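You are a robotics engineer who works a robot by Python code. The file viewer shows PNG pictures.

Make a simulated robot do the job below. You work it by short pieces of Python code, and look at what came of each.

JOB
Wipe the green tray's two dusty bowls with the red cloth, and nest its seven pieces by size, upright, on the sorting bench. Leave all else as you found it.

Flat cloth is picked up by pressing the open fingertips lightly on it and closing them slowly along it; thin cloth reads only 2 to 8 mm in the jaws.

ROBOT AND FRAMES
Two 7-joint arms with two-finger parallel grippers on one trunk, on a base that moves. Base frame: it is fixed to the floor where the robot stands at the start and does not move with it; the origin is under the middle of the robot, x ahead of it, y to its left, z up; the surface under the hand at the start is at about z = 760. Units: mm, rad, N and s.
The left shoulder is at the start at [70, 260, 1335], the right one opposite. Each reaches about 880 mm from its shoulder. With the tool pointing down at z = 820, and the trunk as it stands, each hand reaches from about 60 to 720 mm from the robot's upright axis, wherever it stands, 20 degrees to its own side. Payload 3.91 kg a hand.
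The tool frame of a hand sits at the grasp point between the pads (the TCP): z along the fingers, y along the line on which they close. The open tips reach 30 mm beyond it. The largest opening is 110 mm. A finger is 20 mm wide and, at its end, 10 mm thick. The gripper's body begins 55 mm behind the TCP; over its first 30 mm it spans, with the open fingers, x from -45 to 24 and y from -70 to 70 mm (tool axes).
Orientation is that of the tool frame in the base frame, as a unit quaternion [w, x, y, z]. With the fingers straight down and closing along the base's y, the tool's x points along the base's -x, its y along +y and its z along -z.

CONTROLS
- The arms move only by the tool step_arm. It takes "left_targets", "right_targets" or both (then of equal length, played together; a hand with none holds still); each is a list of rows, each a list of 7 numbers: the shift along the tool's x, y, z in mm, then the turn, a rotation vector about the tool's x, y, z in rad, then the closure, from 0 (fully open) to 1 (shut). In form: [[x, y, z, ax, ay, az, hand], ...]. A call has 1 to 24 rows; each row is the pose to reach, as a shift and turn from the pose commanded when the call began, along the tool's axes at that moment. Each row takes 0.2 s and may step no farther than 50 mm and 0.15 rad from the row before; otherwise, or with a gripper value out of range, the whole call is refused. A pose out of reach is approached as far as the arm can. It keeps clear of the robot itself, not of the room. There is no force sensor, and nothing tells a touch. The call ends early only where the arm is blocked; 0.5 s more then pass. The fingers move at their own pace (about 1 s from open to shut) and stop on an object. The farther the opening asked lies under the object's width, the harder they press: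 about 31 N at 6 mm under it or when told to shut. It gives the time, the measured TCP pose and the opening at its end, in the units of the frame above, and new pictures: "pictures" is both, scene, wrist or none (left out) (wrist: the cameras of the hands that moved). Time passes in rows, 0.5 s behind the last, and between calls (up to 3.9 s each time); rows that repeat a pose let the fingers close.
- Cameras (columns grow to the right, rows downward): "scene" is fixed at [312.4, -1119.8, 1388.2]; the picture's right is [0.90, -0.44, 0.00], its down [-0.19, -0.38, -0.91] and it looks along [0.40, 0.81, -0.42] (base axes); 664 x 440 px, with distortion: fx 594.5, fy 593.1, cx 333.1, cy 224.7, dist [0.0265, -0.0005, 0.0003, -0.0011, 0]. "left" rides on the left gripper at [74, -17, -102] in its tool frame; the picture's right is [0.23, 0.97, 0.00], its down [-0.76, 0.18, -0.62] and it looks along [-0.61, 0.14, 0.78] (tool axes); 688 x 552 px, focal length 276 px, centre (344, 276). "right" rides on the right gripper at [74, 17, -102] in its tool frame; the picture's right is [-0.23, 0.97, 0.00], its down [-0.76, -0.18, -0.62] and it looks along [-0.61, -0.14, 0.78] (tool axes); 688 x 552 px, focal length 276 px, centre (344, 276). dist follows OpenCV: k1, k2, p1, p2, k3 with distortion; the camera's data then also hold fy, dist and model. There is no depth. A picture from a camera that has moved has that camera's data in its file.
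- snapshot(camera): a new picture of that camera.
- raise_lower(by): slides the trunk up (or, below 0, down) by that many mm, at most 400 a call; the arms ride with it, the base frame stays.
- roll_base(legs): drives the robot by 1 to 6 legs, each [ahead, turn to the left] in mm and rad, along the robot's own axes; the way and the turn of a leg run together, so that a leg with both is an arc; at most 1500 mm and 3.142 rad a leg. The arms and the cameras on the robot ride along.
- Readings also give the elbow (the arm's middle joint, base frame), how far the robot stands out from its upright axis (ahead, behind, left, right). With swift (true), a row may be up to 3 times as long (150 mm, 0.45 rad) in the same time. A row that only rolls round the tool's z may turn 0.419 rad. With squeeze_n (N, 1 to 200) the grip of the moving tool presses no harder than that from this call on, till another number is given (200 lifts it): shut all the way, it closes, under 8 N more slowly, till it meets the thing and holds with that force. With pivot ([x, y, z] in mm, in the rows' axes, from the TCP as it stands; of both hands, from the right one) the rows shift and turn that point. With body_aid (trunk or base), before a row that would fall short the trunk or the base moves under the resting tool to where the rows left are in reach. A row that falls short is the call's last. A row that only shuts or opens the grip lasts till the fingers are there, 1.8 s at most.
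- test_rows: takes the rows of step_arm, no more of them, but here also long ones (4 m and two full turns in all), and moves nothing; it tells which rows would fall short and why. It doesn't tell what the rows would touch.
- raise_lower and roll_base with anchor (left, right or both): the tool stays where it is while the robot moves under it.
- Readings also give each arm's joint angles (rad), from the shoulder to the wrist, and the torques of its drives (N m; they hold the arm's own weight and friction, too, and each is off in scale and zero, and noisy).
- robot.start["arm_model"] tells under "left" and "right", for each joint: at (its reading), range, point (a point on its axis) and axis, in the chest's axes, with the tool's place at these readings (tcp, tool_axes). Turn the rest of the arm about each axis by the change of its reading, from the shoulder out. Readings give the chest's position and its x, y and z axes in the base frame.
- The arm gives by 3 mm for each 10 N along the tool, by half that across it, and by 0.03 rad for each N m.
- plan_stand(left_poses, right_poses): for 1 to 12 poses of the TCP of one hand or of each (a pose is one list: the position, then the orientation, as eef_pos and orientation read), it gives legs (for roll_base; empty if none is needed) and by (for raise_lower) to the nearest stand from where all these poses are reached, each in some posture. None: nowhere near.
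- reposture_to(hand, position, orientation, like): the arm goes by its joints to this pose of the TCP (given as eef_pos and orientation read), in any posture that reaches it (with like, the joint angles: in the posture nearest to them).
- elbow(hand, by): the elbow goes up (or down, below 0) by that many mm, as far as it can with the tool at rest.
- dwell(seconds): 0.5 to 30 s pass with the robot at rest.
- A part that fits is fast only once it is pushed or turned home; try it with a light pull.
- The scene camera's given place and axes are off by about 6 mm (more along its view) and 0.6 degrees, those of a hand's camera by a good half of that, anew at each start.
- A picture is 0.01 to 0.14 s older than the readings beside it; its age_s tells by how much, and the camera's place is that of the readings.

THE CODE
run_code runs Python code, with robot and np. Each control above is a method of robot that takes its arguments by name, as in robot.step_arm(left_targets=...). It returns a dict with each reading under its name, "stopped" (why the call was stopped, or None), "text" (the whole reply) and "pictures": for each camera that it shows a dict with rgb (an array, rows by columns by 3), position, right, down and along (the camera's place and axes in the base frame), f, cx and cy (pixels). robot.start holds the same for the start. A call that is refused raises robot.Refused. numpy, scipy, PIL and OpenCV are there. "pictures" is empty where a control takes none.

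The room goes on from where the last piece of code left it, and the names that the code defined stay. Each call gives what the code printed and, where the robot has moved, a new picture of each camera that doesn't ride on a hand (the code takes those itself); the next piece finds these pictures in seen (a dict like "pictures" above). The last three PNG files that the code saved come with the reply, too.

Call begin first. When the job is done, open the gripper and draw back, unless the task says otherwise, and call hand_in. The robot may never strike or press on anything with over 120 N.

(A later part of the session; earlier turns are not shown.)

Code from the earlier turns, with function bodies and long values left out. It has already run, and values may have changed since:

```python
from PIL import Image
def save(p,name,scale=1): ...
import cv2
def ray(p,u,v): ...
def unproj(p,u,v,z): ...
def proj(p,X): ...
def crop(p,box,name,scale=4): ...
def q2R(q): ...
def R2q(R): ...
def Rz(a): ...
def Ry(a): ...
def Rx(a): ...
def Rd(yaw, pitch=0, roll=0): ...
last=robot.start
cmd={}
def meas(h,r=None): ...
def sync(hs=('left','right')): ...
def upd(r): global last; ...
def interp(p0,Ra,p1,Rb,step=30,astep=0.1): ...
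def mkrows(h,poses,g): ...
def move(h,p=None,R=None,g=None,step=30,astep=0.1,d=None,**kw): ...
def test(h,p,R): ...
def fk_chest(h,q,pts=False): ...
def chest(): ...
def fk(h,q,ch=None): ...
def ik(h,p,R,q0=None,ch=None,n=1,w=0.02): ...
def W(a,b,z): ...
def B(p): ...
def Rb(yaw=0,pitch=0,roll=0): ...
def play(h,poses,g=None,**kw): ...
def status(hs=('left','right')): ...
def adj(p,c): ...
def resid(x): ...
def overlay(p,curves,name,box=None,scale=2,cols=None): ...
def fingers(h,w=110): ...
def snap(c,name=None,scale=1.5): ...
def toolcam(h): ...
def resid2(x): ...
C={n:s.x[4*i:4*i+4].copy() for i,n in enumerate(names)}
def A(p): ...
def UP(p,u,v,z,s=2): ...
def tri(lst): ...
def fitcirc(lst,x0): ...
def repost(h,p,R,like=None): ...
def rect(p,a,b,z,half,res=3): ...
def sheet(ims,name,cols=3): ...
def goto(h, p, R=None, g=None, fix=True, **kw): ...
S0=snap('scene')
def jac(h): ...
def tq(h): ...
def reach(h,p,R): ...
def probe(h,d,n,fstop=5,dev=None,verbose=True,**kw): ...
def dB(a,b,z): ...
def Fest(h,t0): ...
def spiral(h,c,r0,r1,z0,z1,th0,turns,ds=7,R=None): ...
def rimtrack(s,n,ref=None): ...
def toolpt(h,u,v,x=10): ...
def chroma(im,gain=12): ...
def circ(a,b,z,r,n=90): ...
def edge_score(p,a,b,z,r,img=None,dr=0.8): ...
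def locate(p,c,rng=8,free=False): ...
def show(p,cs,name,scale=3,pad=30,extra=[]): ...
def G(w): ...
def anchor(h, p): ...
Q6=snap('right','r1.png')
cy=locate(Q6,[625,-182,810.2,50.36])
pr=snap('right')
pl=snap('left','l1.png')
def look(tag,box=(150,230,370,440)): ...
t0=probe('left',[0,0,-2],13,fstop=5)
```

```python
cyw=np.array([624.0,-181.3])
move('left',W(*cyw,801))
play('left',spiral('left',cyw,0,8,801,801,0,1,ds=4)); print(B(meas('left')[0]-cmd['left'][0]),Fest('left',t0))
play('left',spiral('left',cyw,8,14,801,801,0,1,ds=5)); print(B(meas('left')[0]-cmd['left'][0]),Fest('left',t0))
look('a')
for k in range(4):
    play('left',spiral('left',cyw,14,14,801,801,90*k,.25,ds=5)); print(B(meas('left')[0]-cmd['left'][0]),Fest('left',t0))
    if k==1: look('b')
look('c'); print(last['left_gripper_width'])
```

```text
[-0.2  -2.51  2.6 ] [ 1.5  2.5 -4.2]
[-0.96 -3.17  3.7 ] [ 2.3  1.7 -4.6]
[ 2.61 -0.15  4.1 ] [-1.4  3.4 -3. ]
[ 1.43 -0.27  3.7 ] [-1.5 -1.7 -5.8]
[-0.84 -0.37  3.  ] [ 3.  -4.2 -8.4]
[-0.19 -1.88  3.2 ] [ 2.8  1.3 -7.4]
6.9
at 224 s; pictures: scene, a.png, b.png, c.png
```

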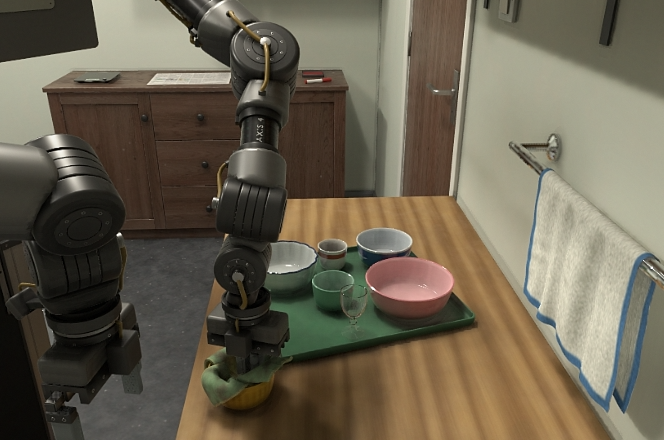

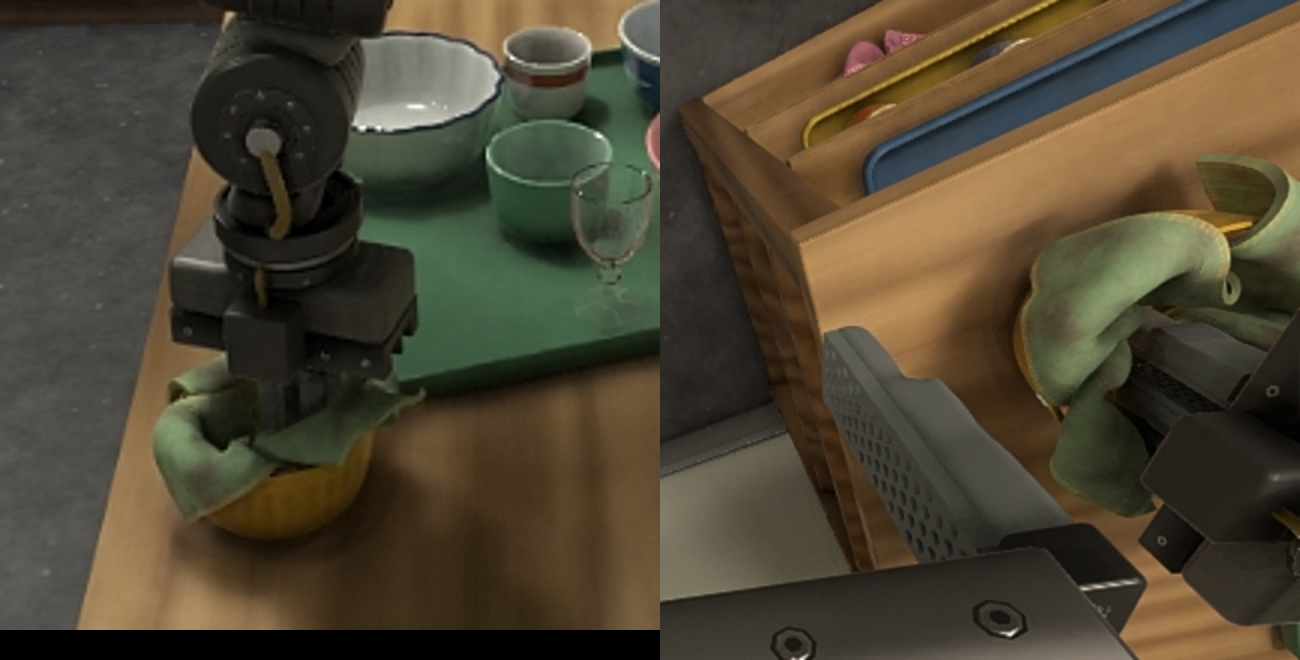

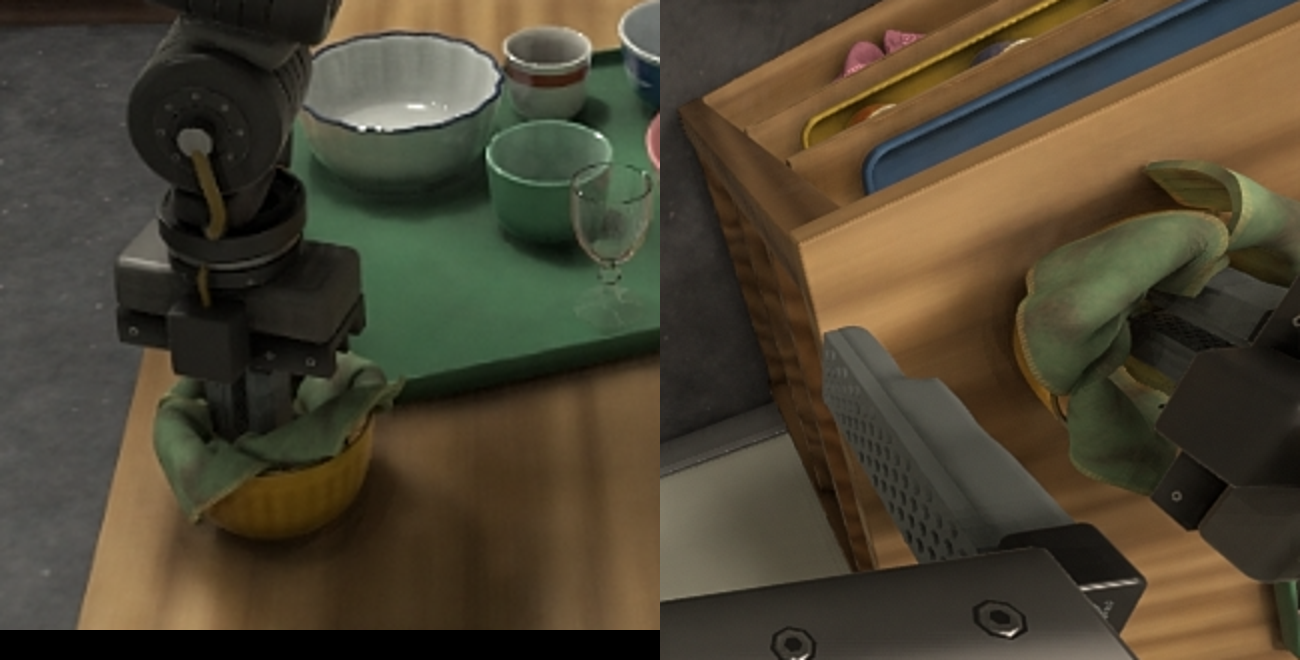

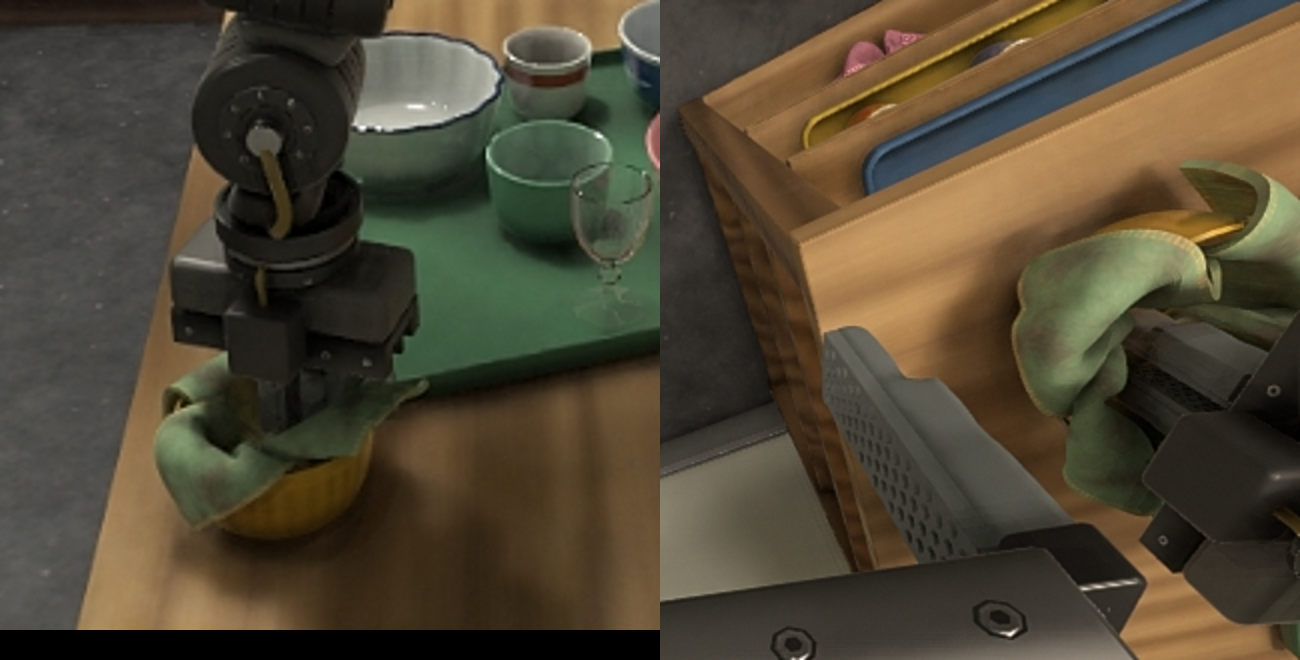

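```python
play('left',spiral('left',cyw,14,18,801,801.5,0,1,ds=6)); print(B(meas('left')[0]-cmd['left'][0]),Fest('left',t0))
play('left',spiral('left',cyw,18,18,801.5,801.5,0,1,ds=6)); print(B(meas('left')[0]-cmd['left'][0]),Fest('left',t0))
look('a')
play('left',spiral('left',cyw,18,18,801.5,801.5,0,-2,ds=7)); print(B(meas('left')[0]-cmd['left'][0]),Fest('left',t0))
play('left',spiral('left',cyw,18,0,801.5,801,0,2,ds=7)); print(B(meas('left')[0]-cmd['left'][0]),Fest('left',t0))
move('left',R=Rb(-80),astep=0.1); move('left',R=Rb(-140),astep=0.1); move('left',R=Rb(-110),astep=0.1)
move('left',W(*cyw,830),step=5); look('b')
move('left',W(*cyw,870),step=6); look('c'); status(['left'])
```

```text
[-1.69 -2.69  2.4 ] [ 3.8  1.3 -7. ]
[-1.24 -1.96  3.3 ] [ 2.4  3.  -3.6]
[-0.96 -1.31  3.  ] [ 2.5 -2.4 -7.9]
[-0.1  -1.42  2.6 ] [-0.2  2.3 -3.3]
left B [ 626.05 -182.17  871.2 ] err [ 2.05 -0.87  1.2 ] rerr [-0.32 -0.17  0.2 ] w 6.7 q [ 1.11  0.12 -1.91  1.33 -1.07 -0.35  1.42] elb [ 699.   13. 1246.]
at 256 s; pictures: scene, a.png, b.png, c.png
```

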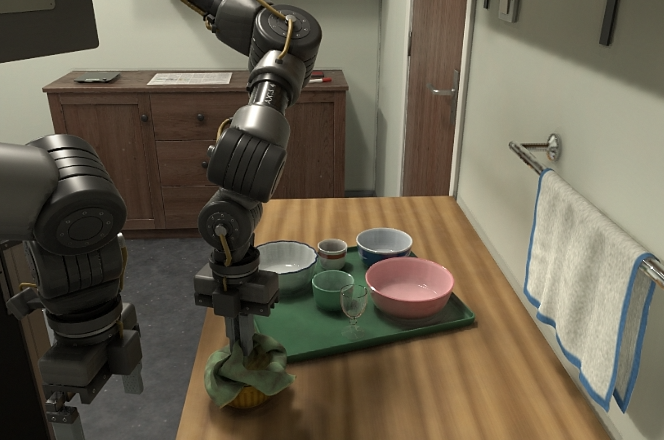

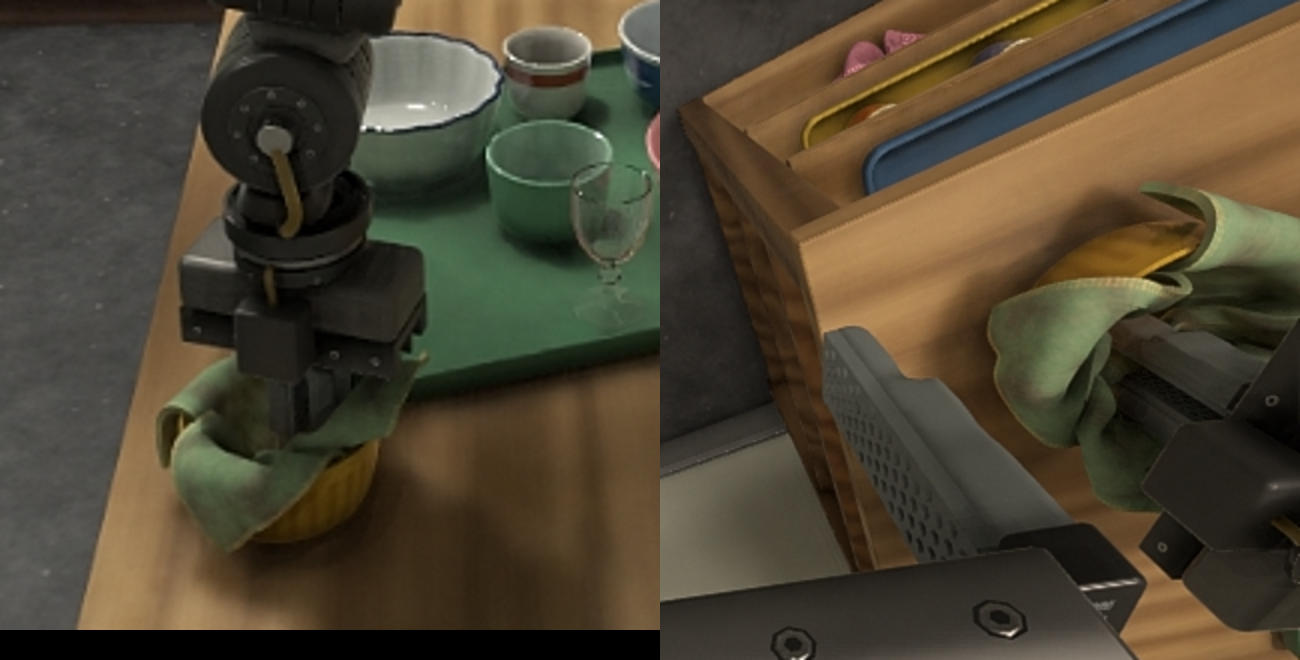

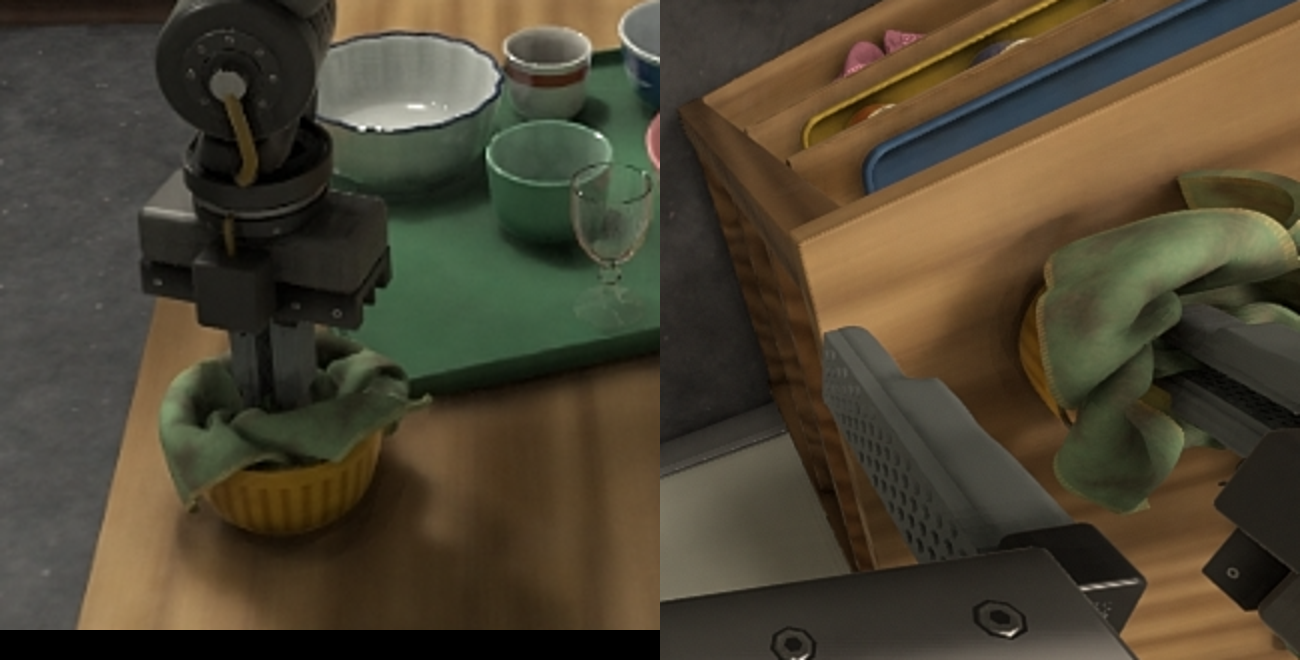

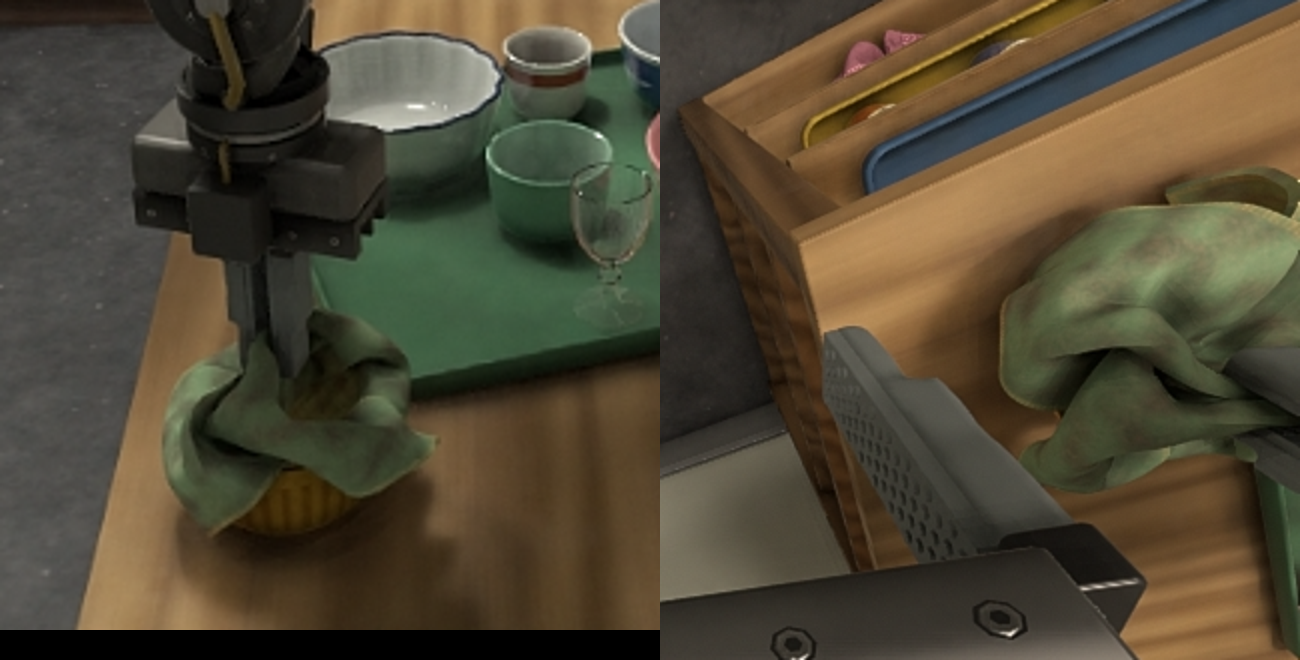

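```python
move('left',W(*cyw,1005),step=15)
move('left',W(640,60,1005),step=20); move('left',W(640,200,1005),step=20)
sync(['right'])
p=W(660,-170,900)
if reach('right',p,Rb(20)): move('right',p,Rb(20))
status()
Q7=snap('right','r1.png'); cy=locate(Q7,cy,10); print(cy); show(Q7,[cy],'a.png',4)
a=rect(Q6,623.8,-182.3,766,55,5); b=rect(Q7,cy[0],cy[1],766,55,5)
sheet([a,b,chroma(a),chroma(b)],'b.png',2)
```

```text
right hand would fall short: row 1 (row 1: the arm would meet the robot's body; short by 6.0 mm and 0.017 rad; the last pose is in reach with the trunk moved by -50.0 mm; with body_aid the robot looks for a place from which the rows are in reach)
left B [ 640.36  198.54 1005.8 ] err [ 0.36 -1.46  0.8 ] rerr [-0.24 -0.09  0.1 ] w 6.7 q [ 1.33  1.26 -2.09  2.37 -1.04 -0.56  1.19] elb [ 709.  406. 1379.]
right B [ 498.04 -389.22  928.2 ] err [0. 0. 0.] rerr [0. 0. 0.] w 110.0 q [ 1.11  0.42 -1.67  1.61 -1.28 -0.43  2.36] elb [ 327. -538. 1263.]
[ 628.53 -178.37  810.2    50.36]
at 266 s; pictures: scene, r1.png, a.png, b.png
```

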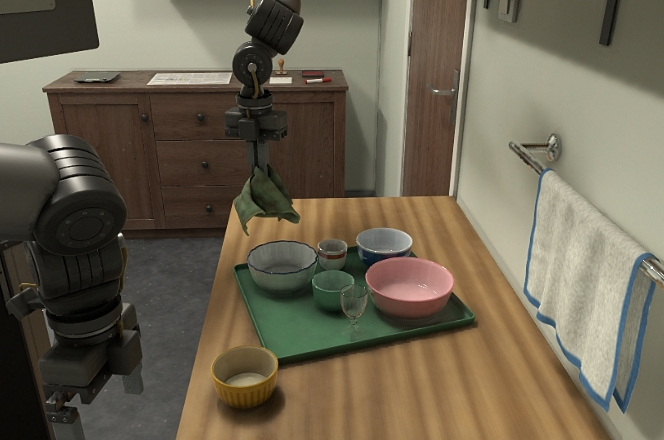

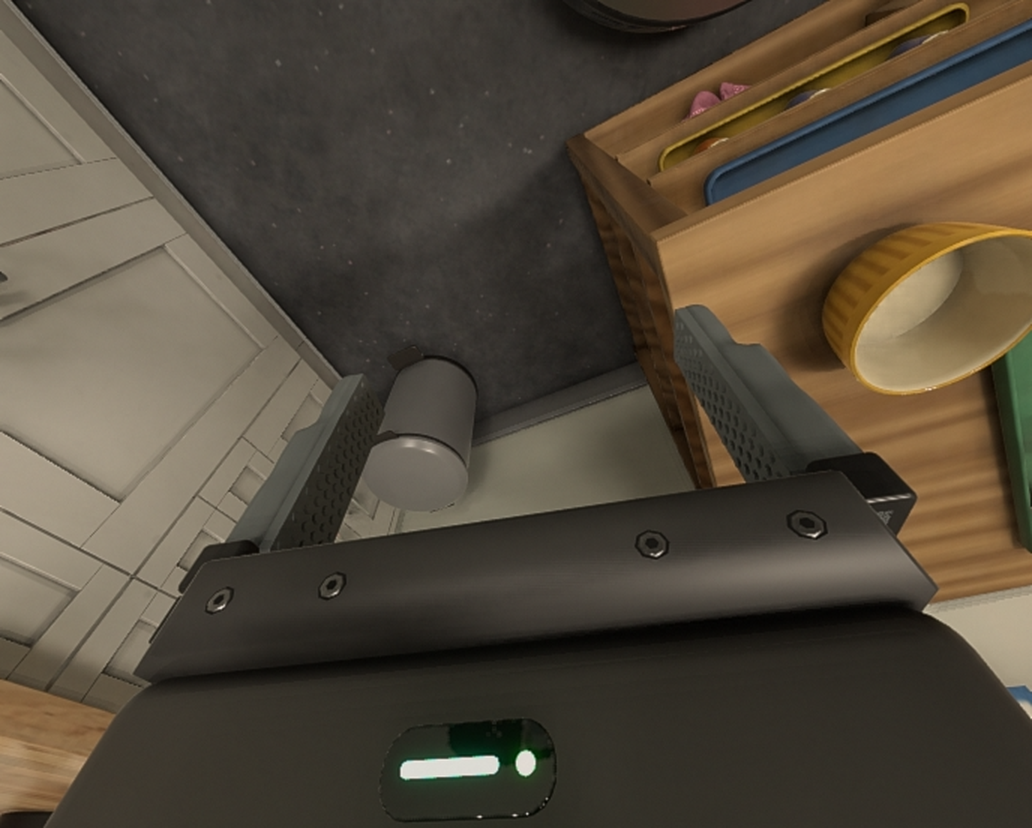

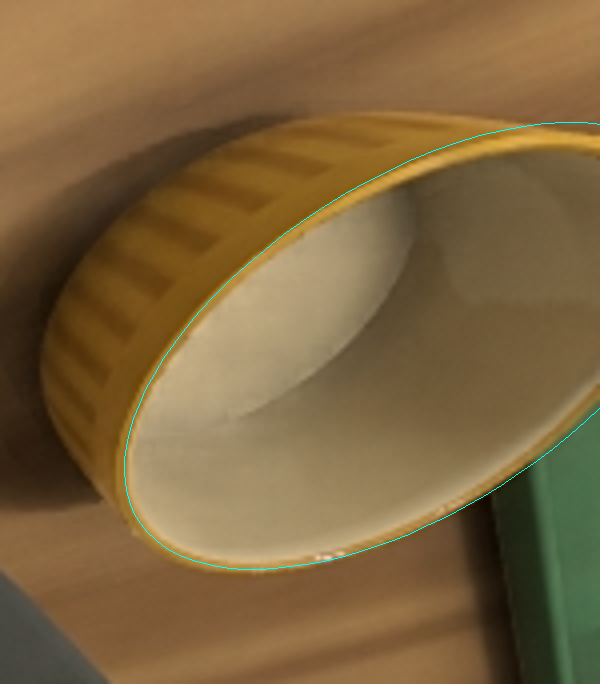

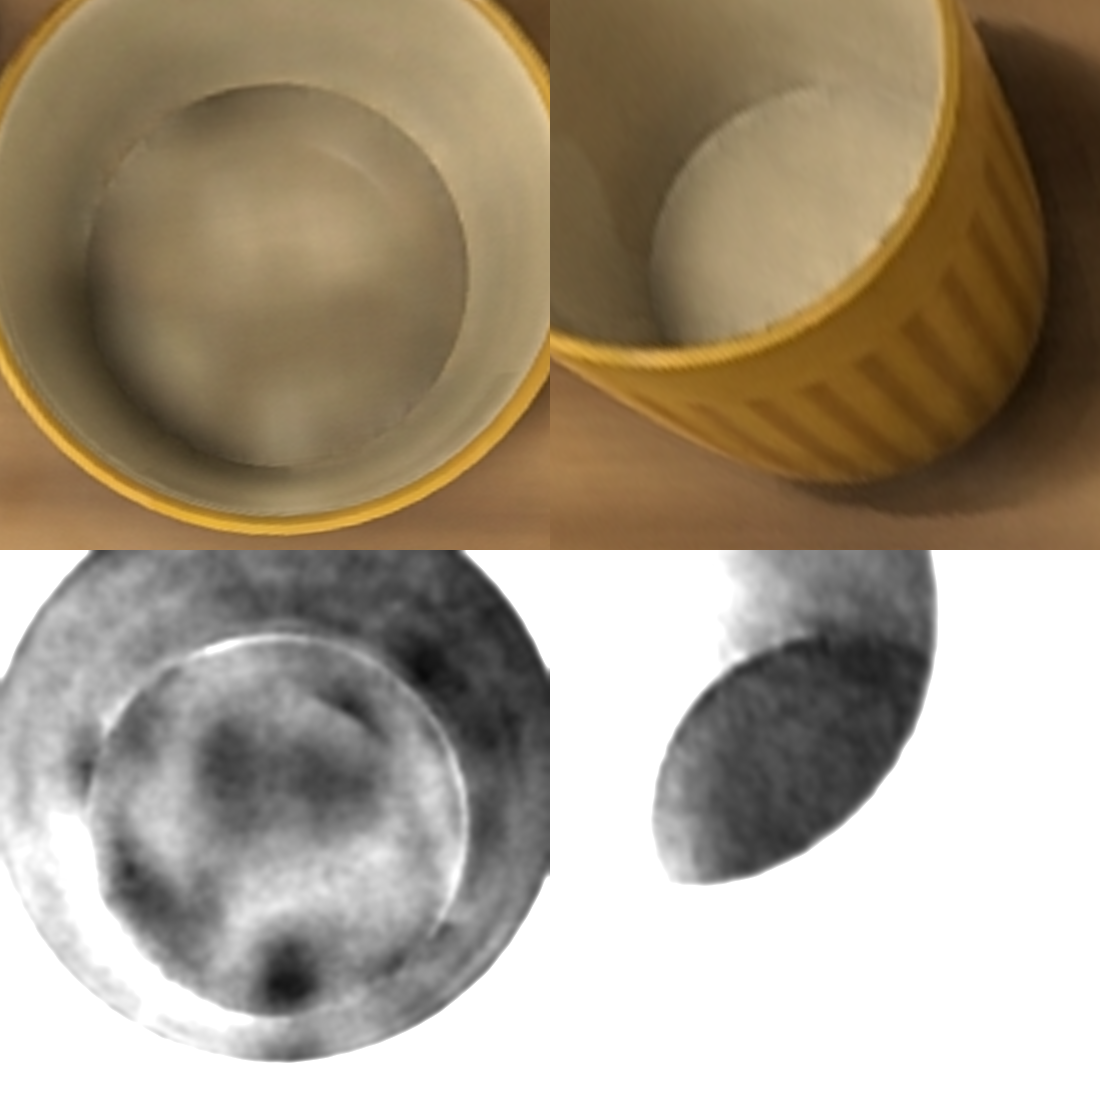

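```python
for p,R in [(W(645,-200,910),Rb(10)),(W(640,-200,900),Rb(0)),(W(620,-215,910),Rb(20))]:
    if reach('right',p,R): move('right',p,R); break
status()
Q7=snap('right','r1.png'); cy=locate(Q7,cy,10); print(cy); show(Q7,[cy],'a.png',4)
a=rect(Q6,623.8,-182.3,766,55,5); b=rect(Q7,cy[0],cy[1],766,55,5)
sheet([a,b,chroma(a),chroma(b)],'b.png',2)
```

```text
left B [ 640.08  198.42 1006.  ] err [ 0.08 -1.58  1.  ] rerr [-0.16 -0.17  0.1 ] w 6.7 q [ 1.33  1.26 -2.09  2.36 -1.04 -0.56  1.19] elb [ 709.  406. 1378.]
right B [ 645.4  -199.84  911.3 ] err [0.4  0.16 1.3 ] rerr [0.08 0.14 0.01] w 110.0 q [ 1.14 -0.28 -1.84  0.85 -1.18 -0.21  1.97] elb [ 468. -320. 1272.]
[ 628.72 -180.12  810.2    50.36]
at 272 s; pictures: scene, r1.png, a.png, b.png
```

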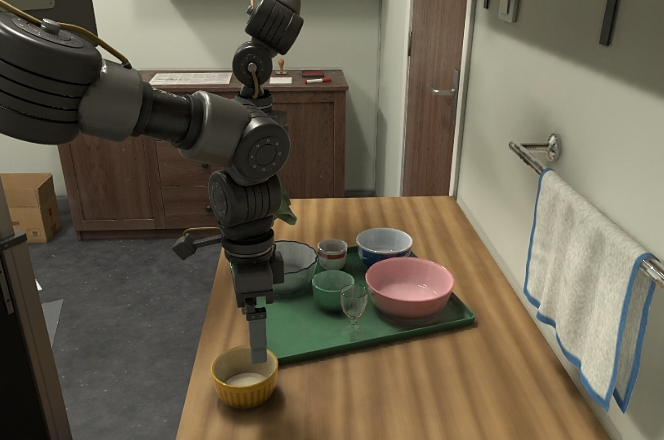

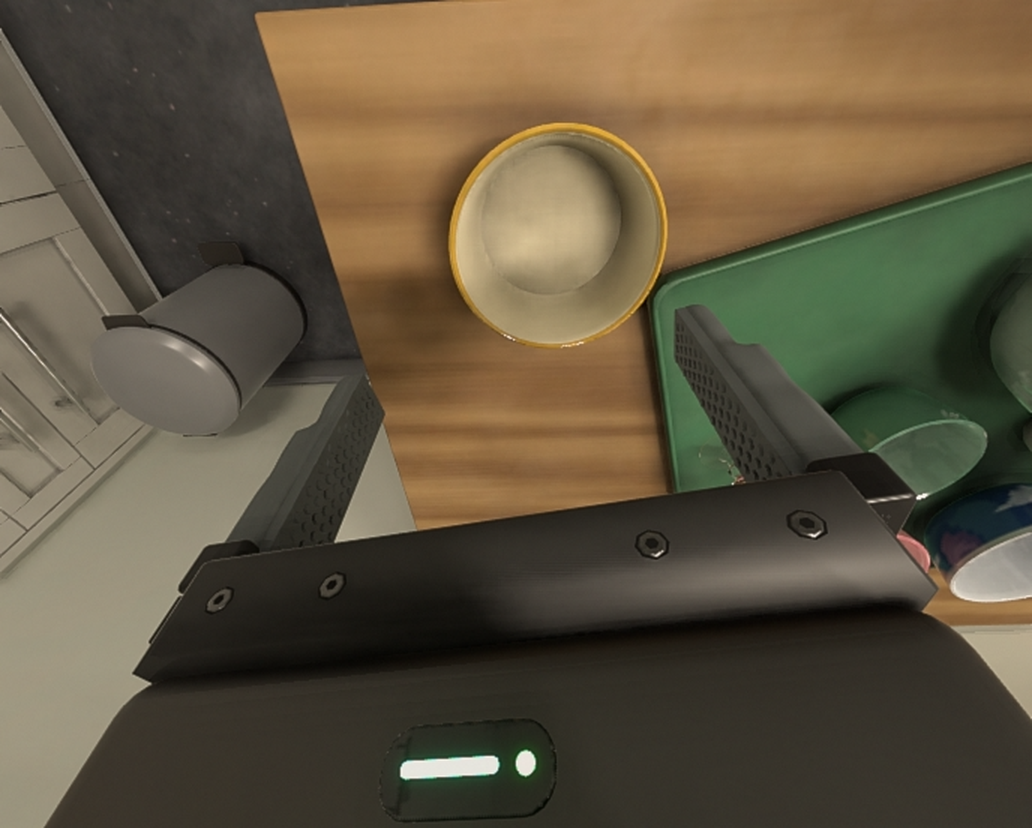

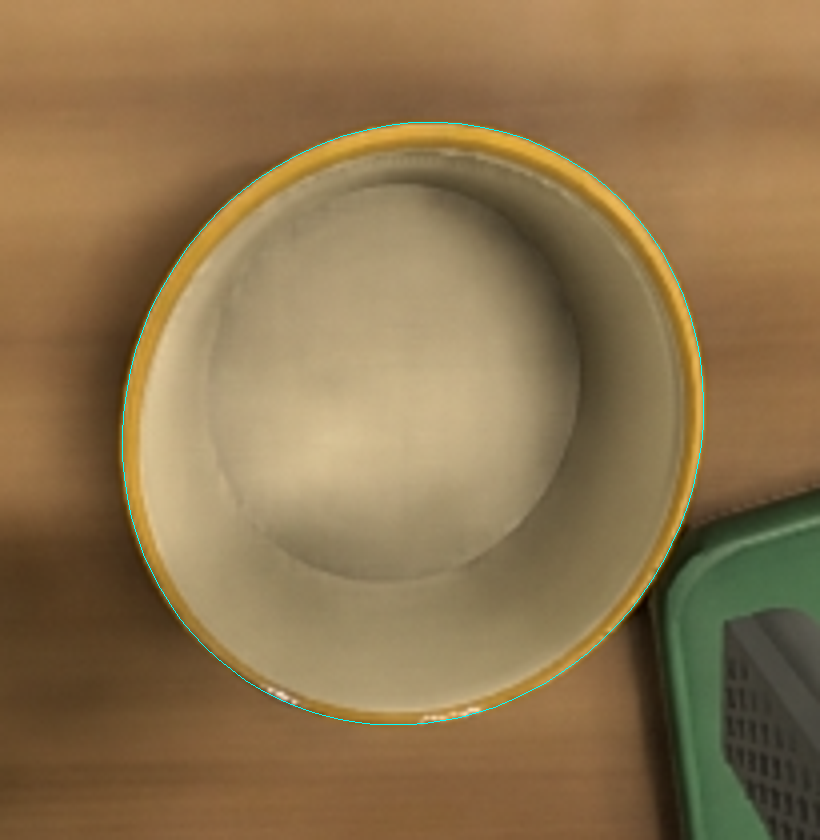

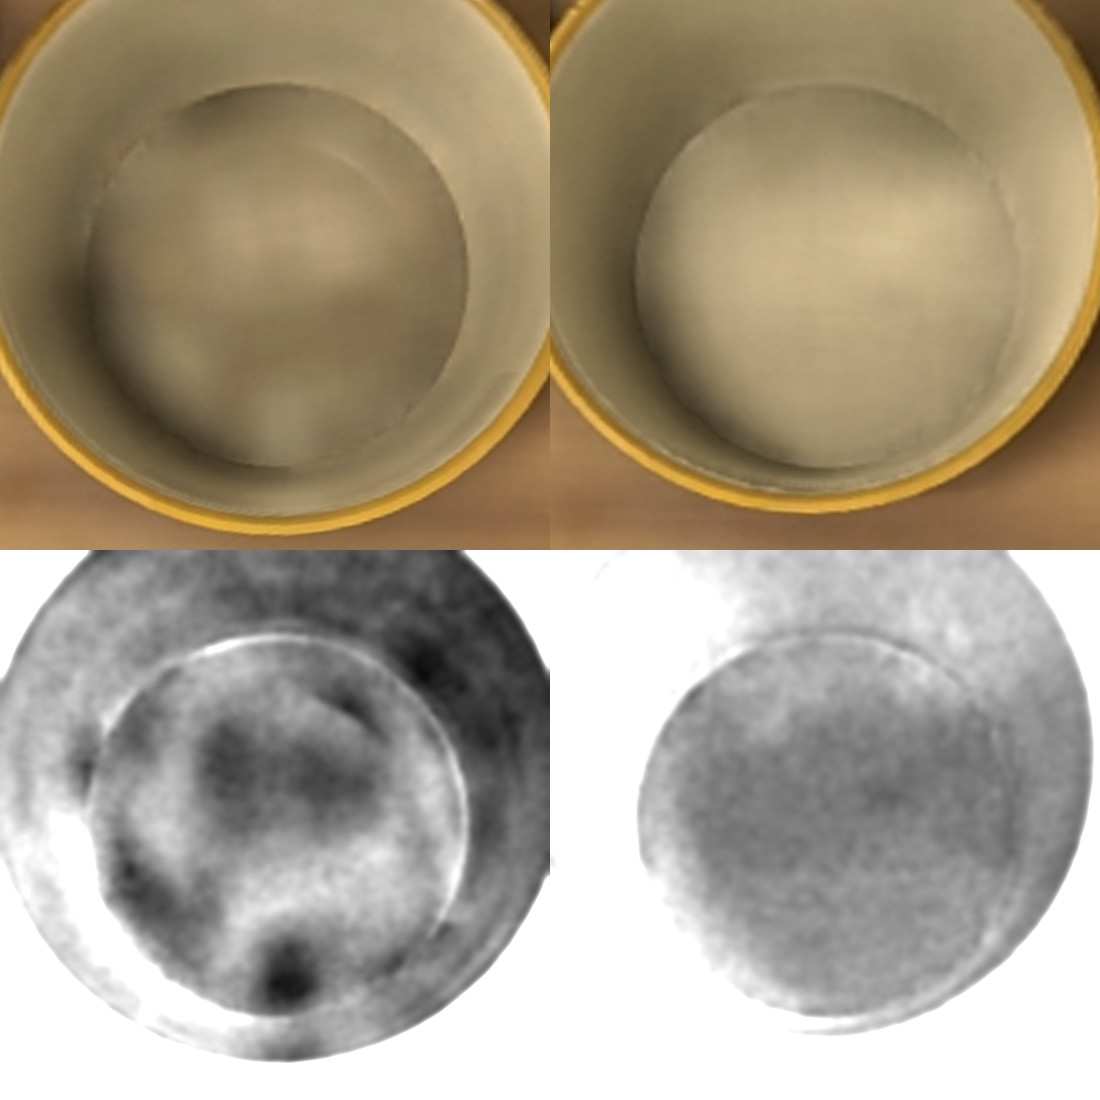

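```python
move('left',W(720,130,1005),step=20) if False else None
move('right',W(620,-230,930))
r=upd(robot.roll_base(legs=[[0,float(np.radians(32))]])); upd(robot.dwell(seconds=1)); sync(); status(); print(last['robot x, y, heading'],last['stands out'])
print(reach('left',W(650,440,1000),Rb(-60)))
for p,R in [(W(660,140,880),Rb(80,-10)),(W(660,120,880),Rb(80,0)),(W(650,110,880),Rb(70,0))]: print(reach('right',p,R))
```

```text
left B [ 470.58  397.71 1005.4 ] err [0. 0. 0.] rerr [0. 0. 0.] w 6.7 q [ 1.33  1.26 -2.09  2.36 -1.04 -0.56  1.19] elb [ 421.  605. 1376.]
right B [678.16  20.46 930.3 ] err [0. 0. 0.] rerr [0. 0. 0.] w 110.0 q [ 1.17 -0.13 -1.79  1.11 -1.24 -0.28  2.06] elb [ 611. -191. 1276.]
[193.4, -80.1, -0.402] [551.0, 284.0, 686.0, 323.0]
True
right hand would fall short: row 1 (row 1: the arm would meet the robot's body; short by 75.0 mm and 0.401 rad; no clear posture reaches the last pose from here; it does with the tool turned by [0.436, -0.279, 0.0] rad about the base axes; with body_aid the robot looks for a place from which the rows are in reach)
False
right hand would fall short: row 1 (row 1: the arm would meet the robot's body; short by 33.0 mm and 0.209 rad; the last pose is in reach with the trunk moved by -100.0 mm; with body_aid the robot looks for a place from which the rows are in reach)
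False
right hand would fall short: row 1 (row 1: the arm would meet the robot's body; short by 20.0 mm and 0.105 rad; the last pose is in reach with the trunk moved by -50.0 mm; with body_aid the robot looks for a place from which the rows are in reach)
False
at 280 s; pictures: scene
```

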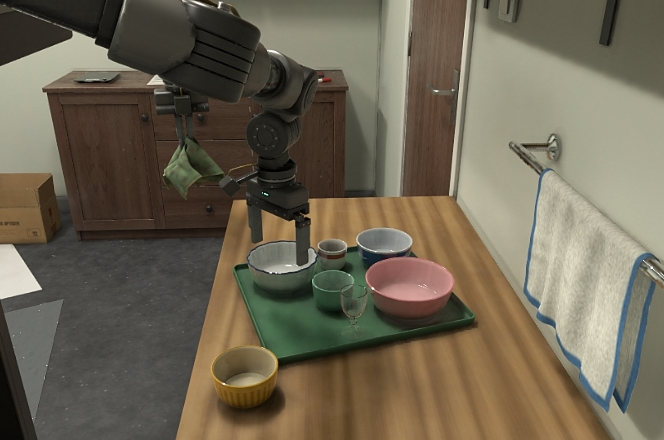

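```python
move('right',W(640,-130,930))
S2=snap('scene')
f=lambda p,b: cv2.resize(p['rgb'][b[1]:b[3],b[0]:b[2]],None,fx=7,fy=7,interpolation=cv2.INTER_CUBIC)
sheet([f(S0,(238,232,328,302)),f(S2,(238,232,328,302))],'a.png',2)
move('left',W(640,400,1005),Rb(-80),step=20)
move('left',W(650,40,1005),Rb(-80),step=20) if False else None
status()
```

```text
left B [ 638.72  399.66 1005.5 ] err [-1.28 -0.34  0.5 ] rerr [-0.31 -0.09  0.21] w 6.7 q [ 1.46  1.01 -2.01  1.87 -1.07 -0.21  1.02] elb [ 509.  559. 1386.]
right B [ 639.4  -131.19  930.2 ] err [-0.6  -1.19  0.2 ] rerr [0. 0. 0.] w 110.0 q [ 1.16  0.3  -1.79  1.62 -1.24 -0.41  2.13] elb [ 608. -351. 1274.]
at 285 s; pictures: scene, a.png
```

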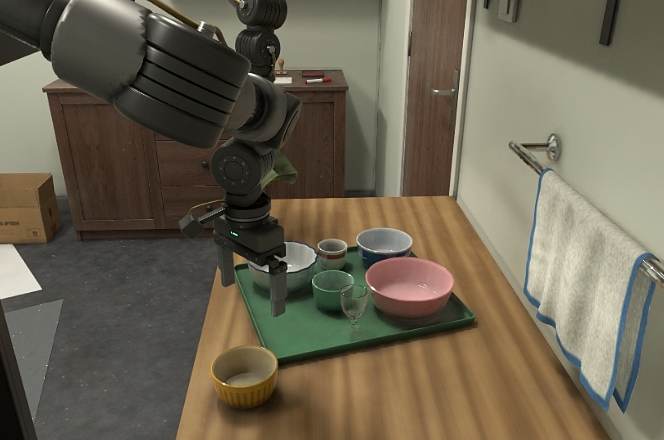

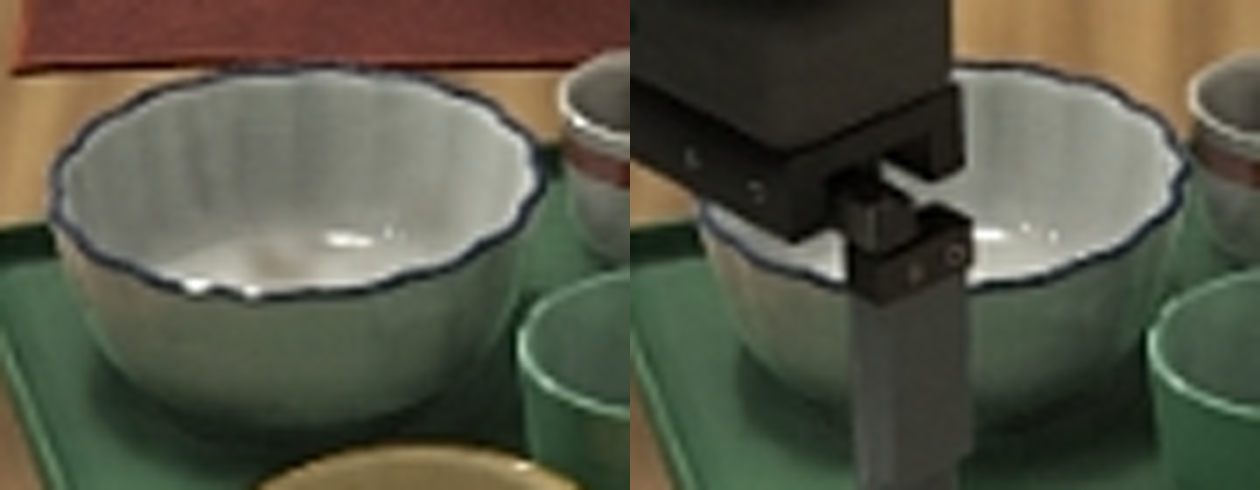

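```python
move('right',W(560,-270,950),Rb(20))
move('left',W(700,459,1000),Rb(0),step=20,astep=0.1); status(['left'])
move('left',W(700,459,920),step=15)
crop(snap('scene'),(200,110,400,270),'a.png',5); snap('left','l1.png')
move('left',W(700,459,870),step=6)
crop(snap('scene'),(200,110,400,270),'b.png',5)
```

```text
left B [ 699.29  460.16 1000.4 ] err [-0.71  1.16  0.4 ] rerr [-0.29  0.29  0.15] w 7.1 q [ 1.37  0.99 -1.84  1.52 -1.13 -0.08  2.11] elb [ 513.  556. 1366.]
at 297 s; pictures: scene, a.png, l1.png, b.png
```

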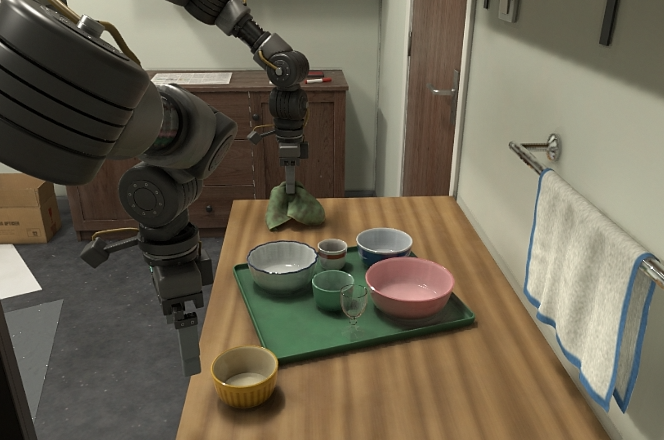

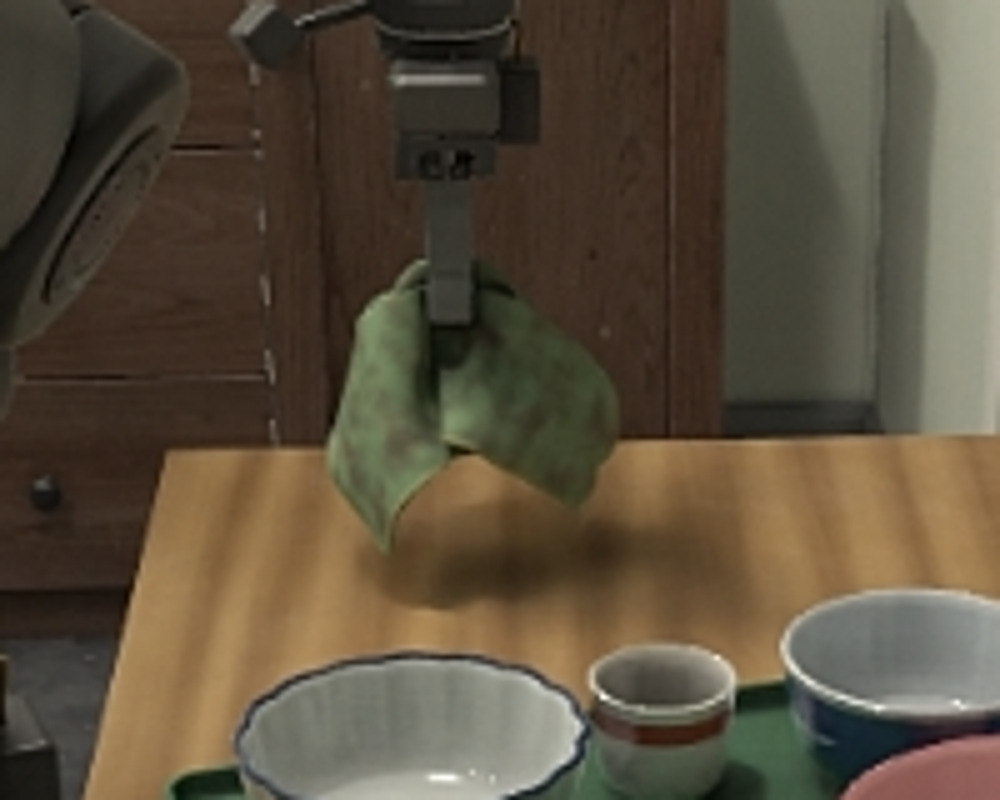

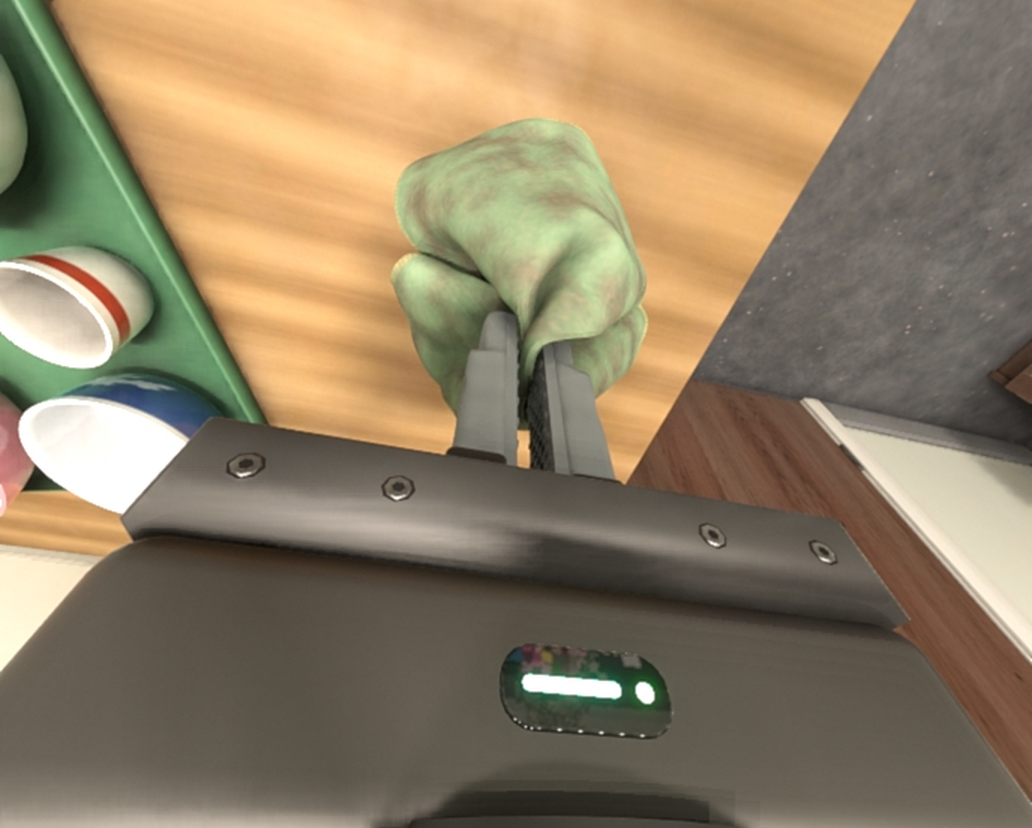

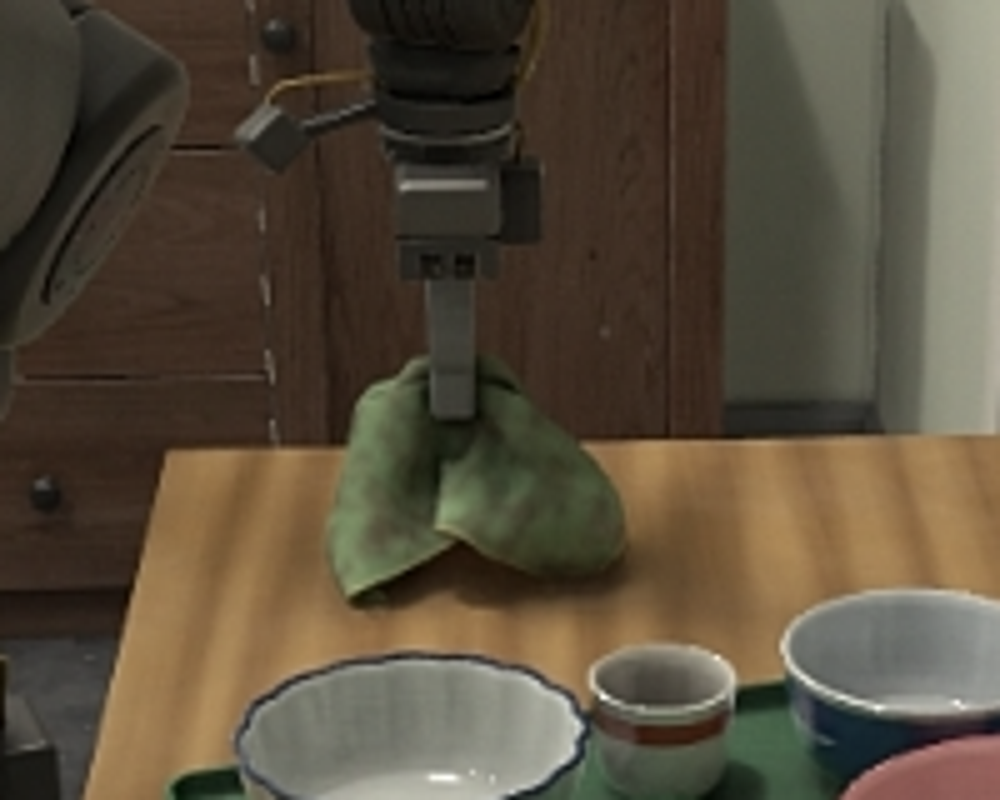

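```python
move('left',W(700,459,905),step=10)
move('left',W(670,459,905),step=10)
move('left',W(760,459,845),step=8)
crop(snap('scene'),(200,130,400,270),'a.png',5)
move('left',W(770,459,822),step=6)
move('left',W(690,459,803),step=6)
move('left',W(700,459,797),step=4)
crop(snap('scene'),(200,130,400,270),'b.png',5); snap('left','l1.png'); status(['left']); print(tq('left'))
```

```text
left B [697.83 458.7  797.7 ] err [-2.17 -0.3   0.7 ] rerr [-0.29  0.29  0.04] w 7.1 q [ 0.94  0.67 -1.81  0.84 -0.77  0.03  1.83] elb [ 535.  466. 1231.]
[14.    6.32  6.06 -0.86 -0.02  0.03  0.09]
at 309 s; pictures: scene, a.png, b.png, l1.png
```

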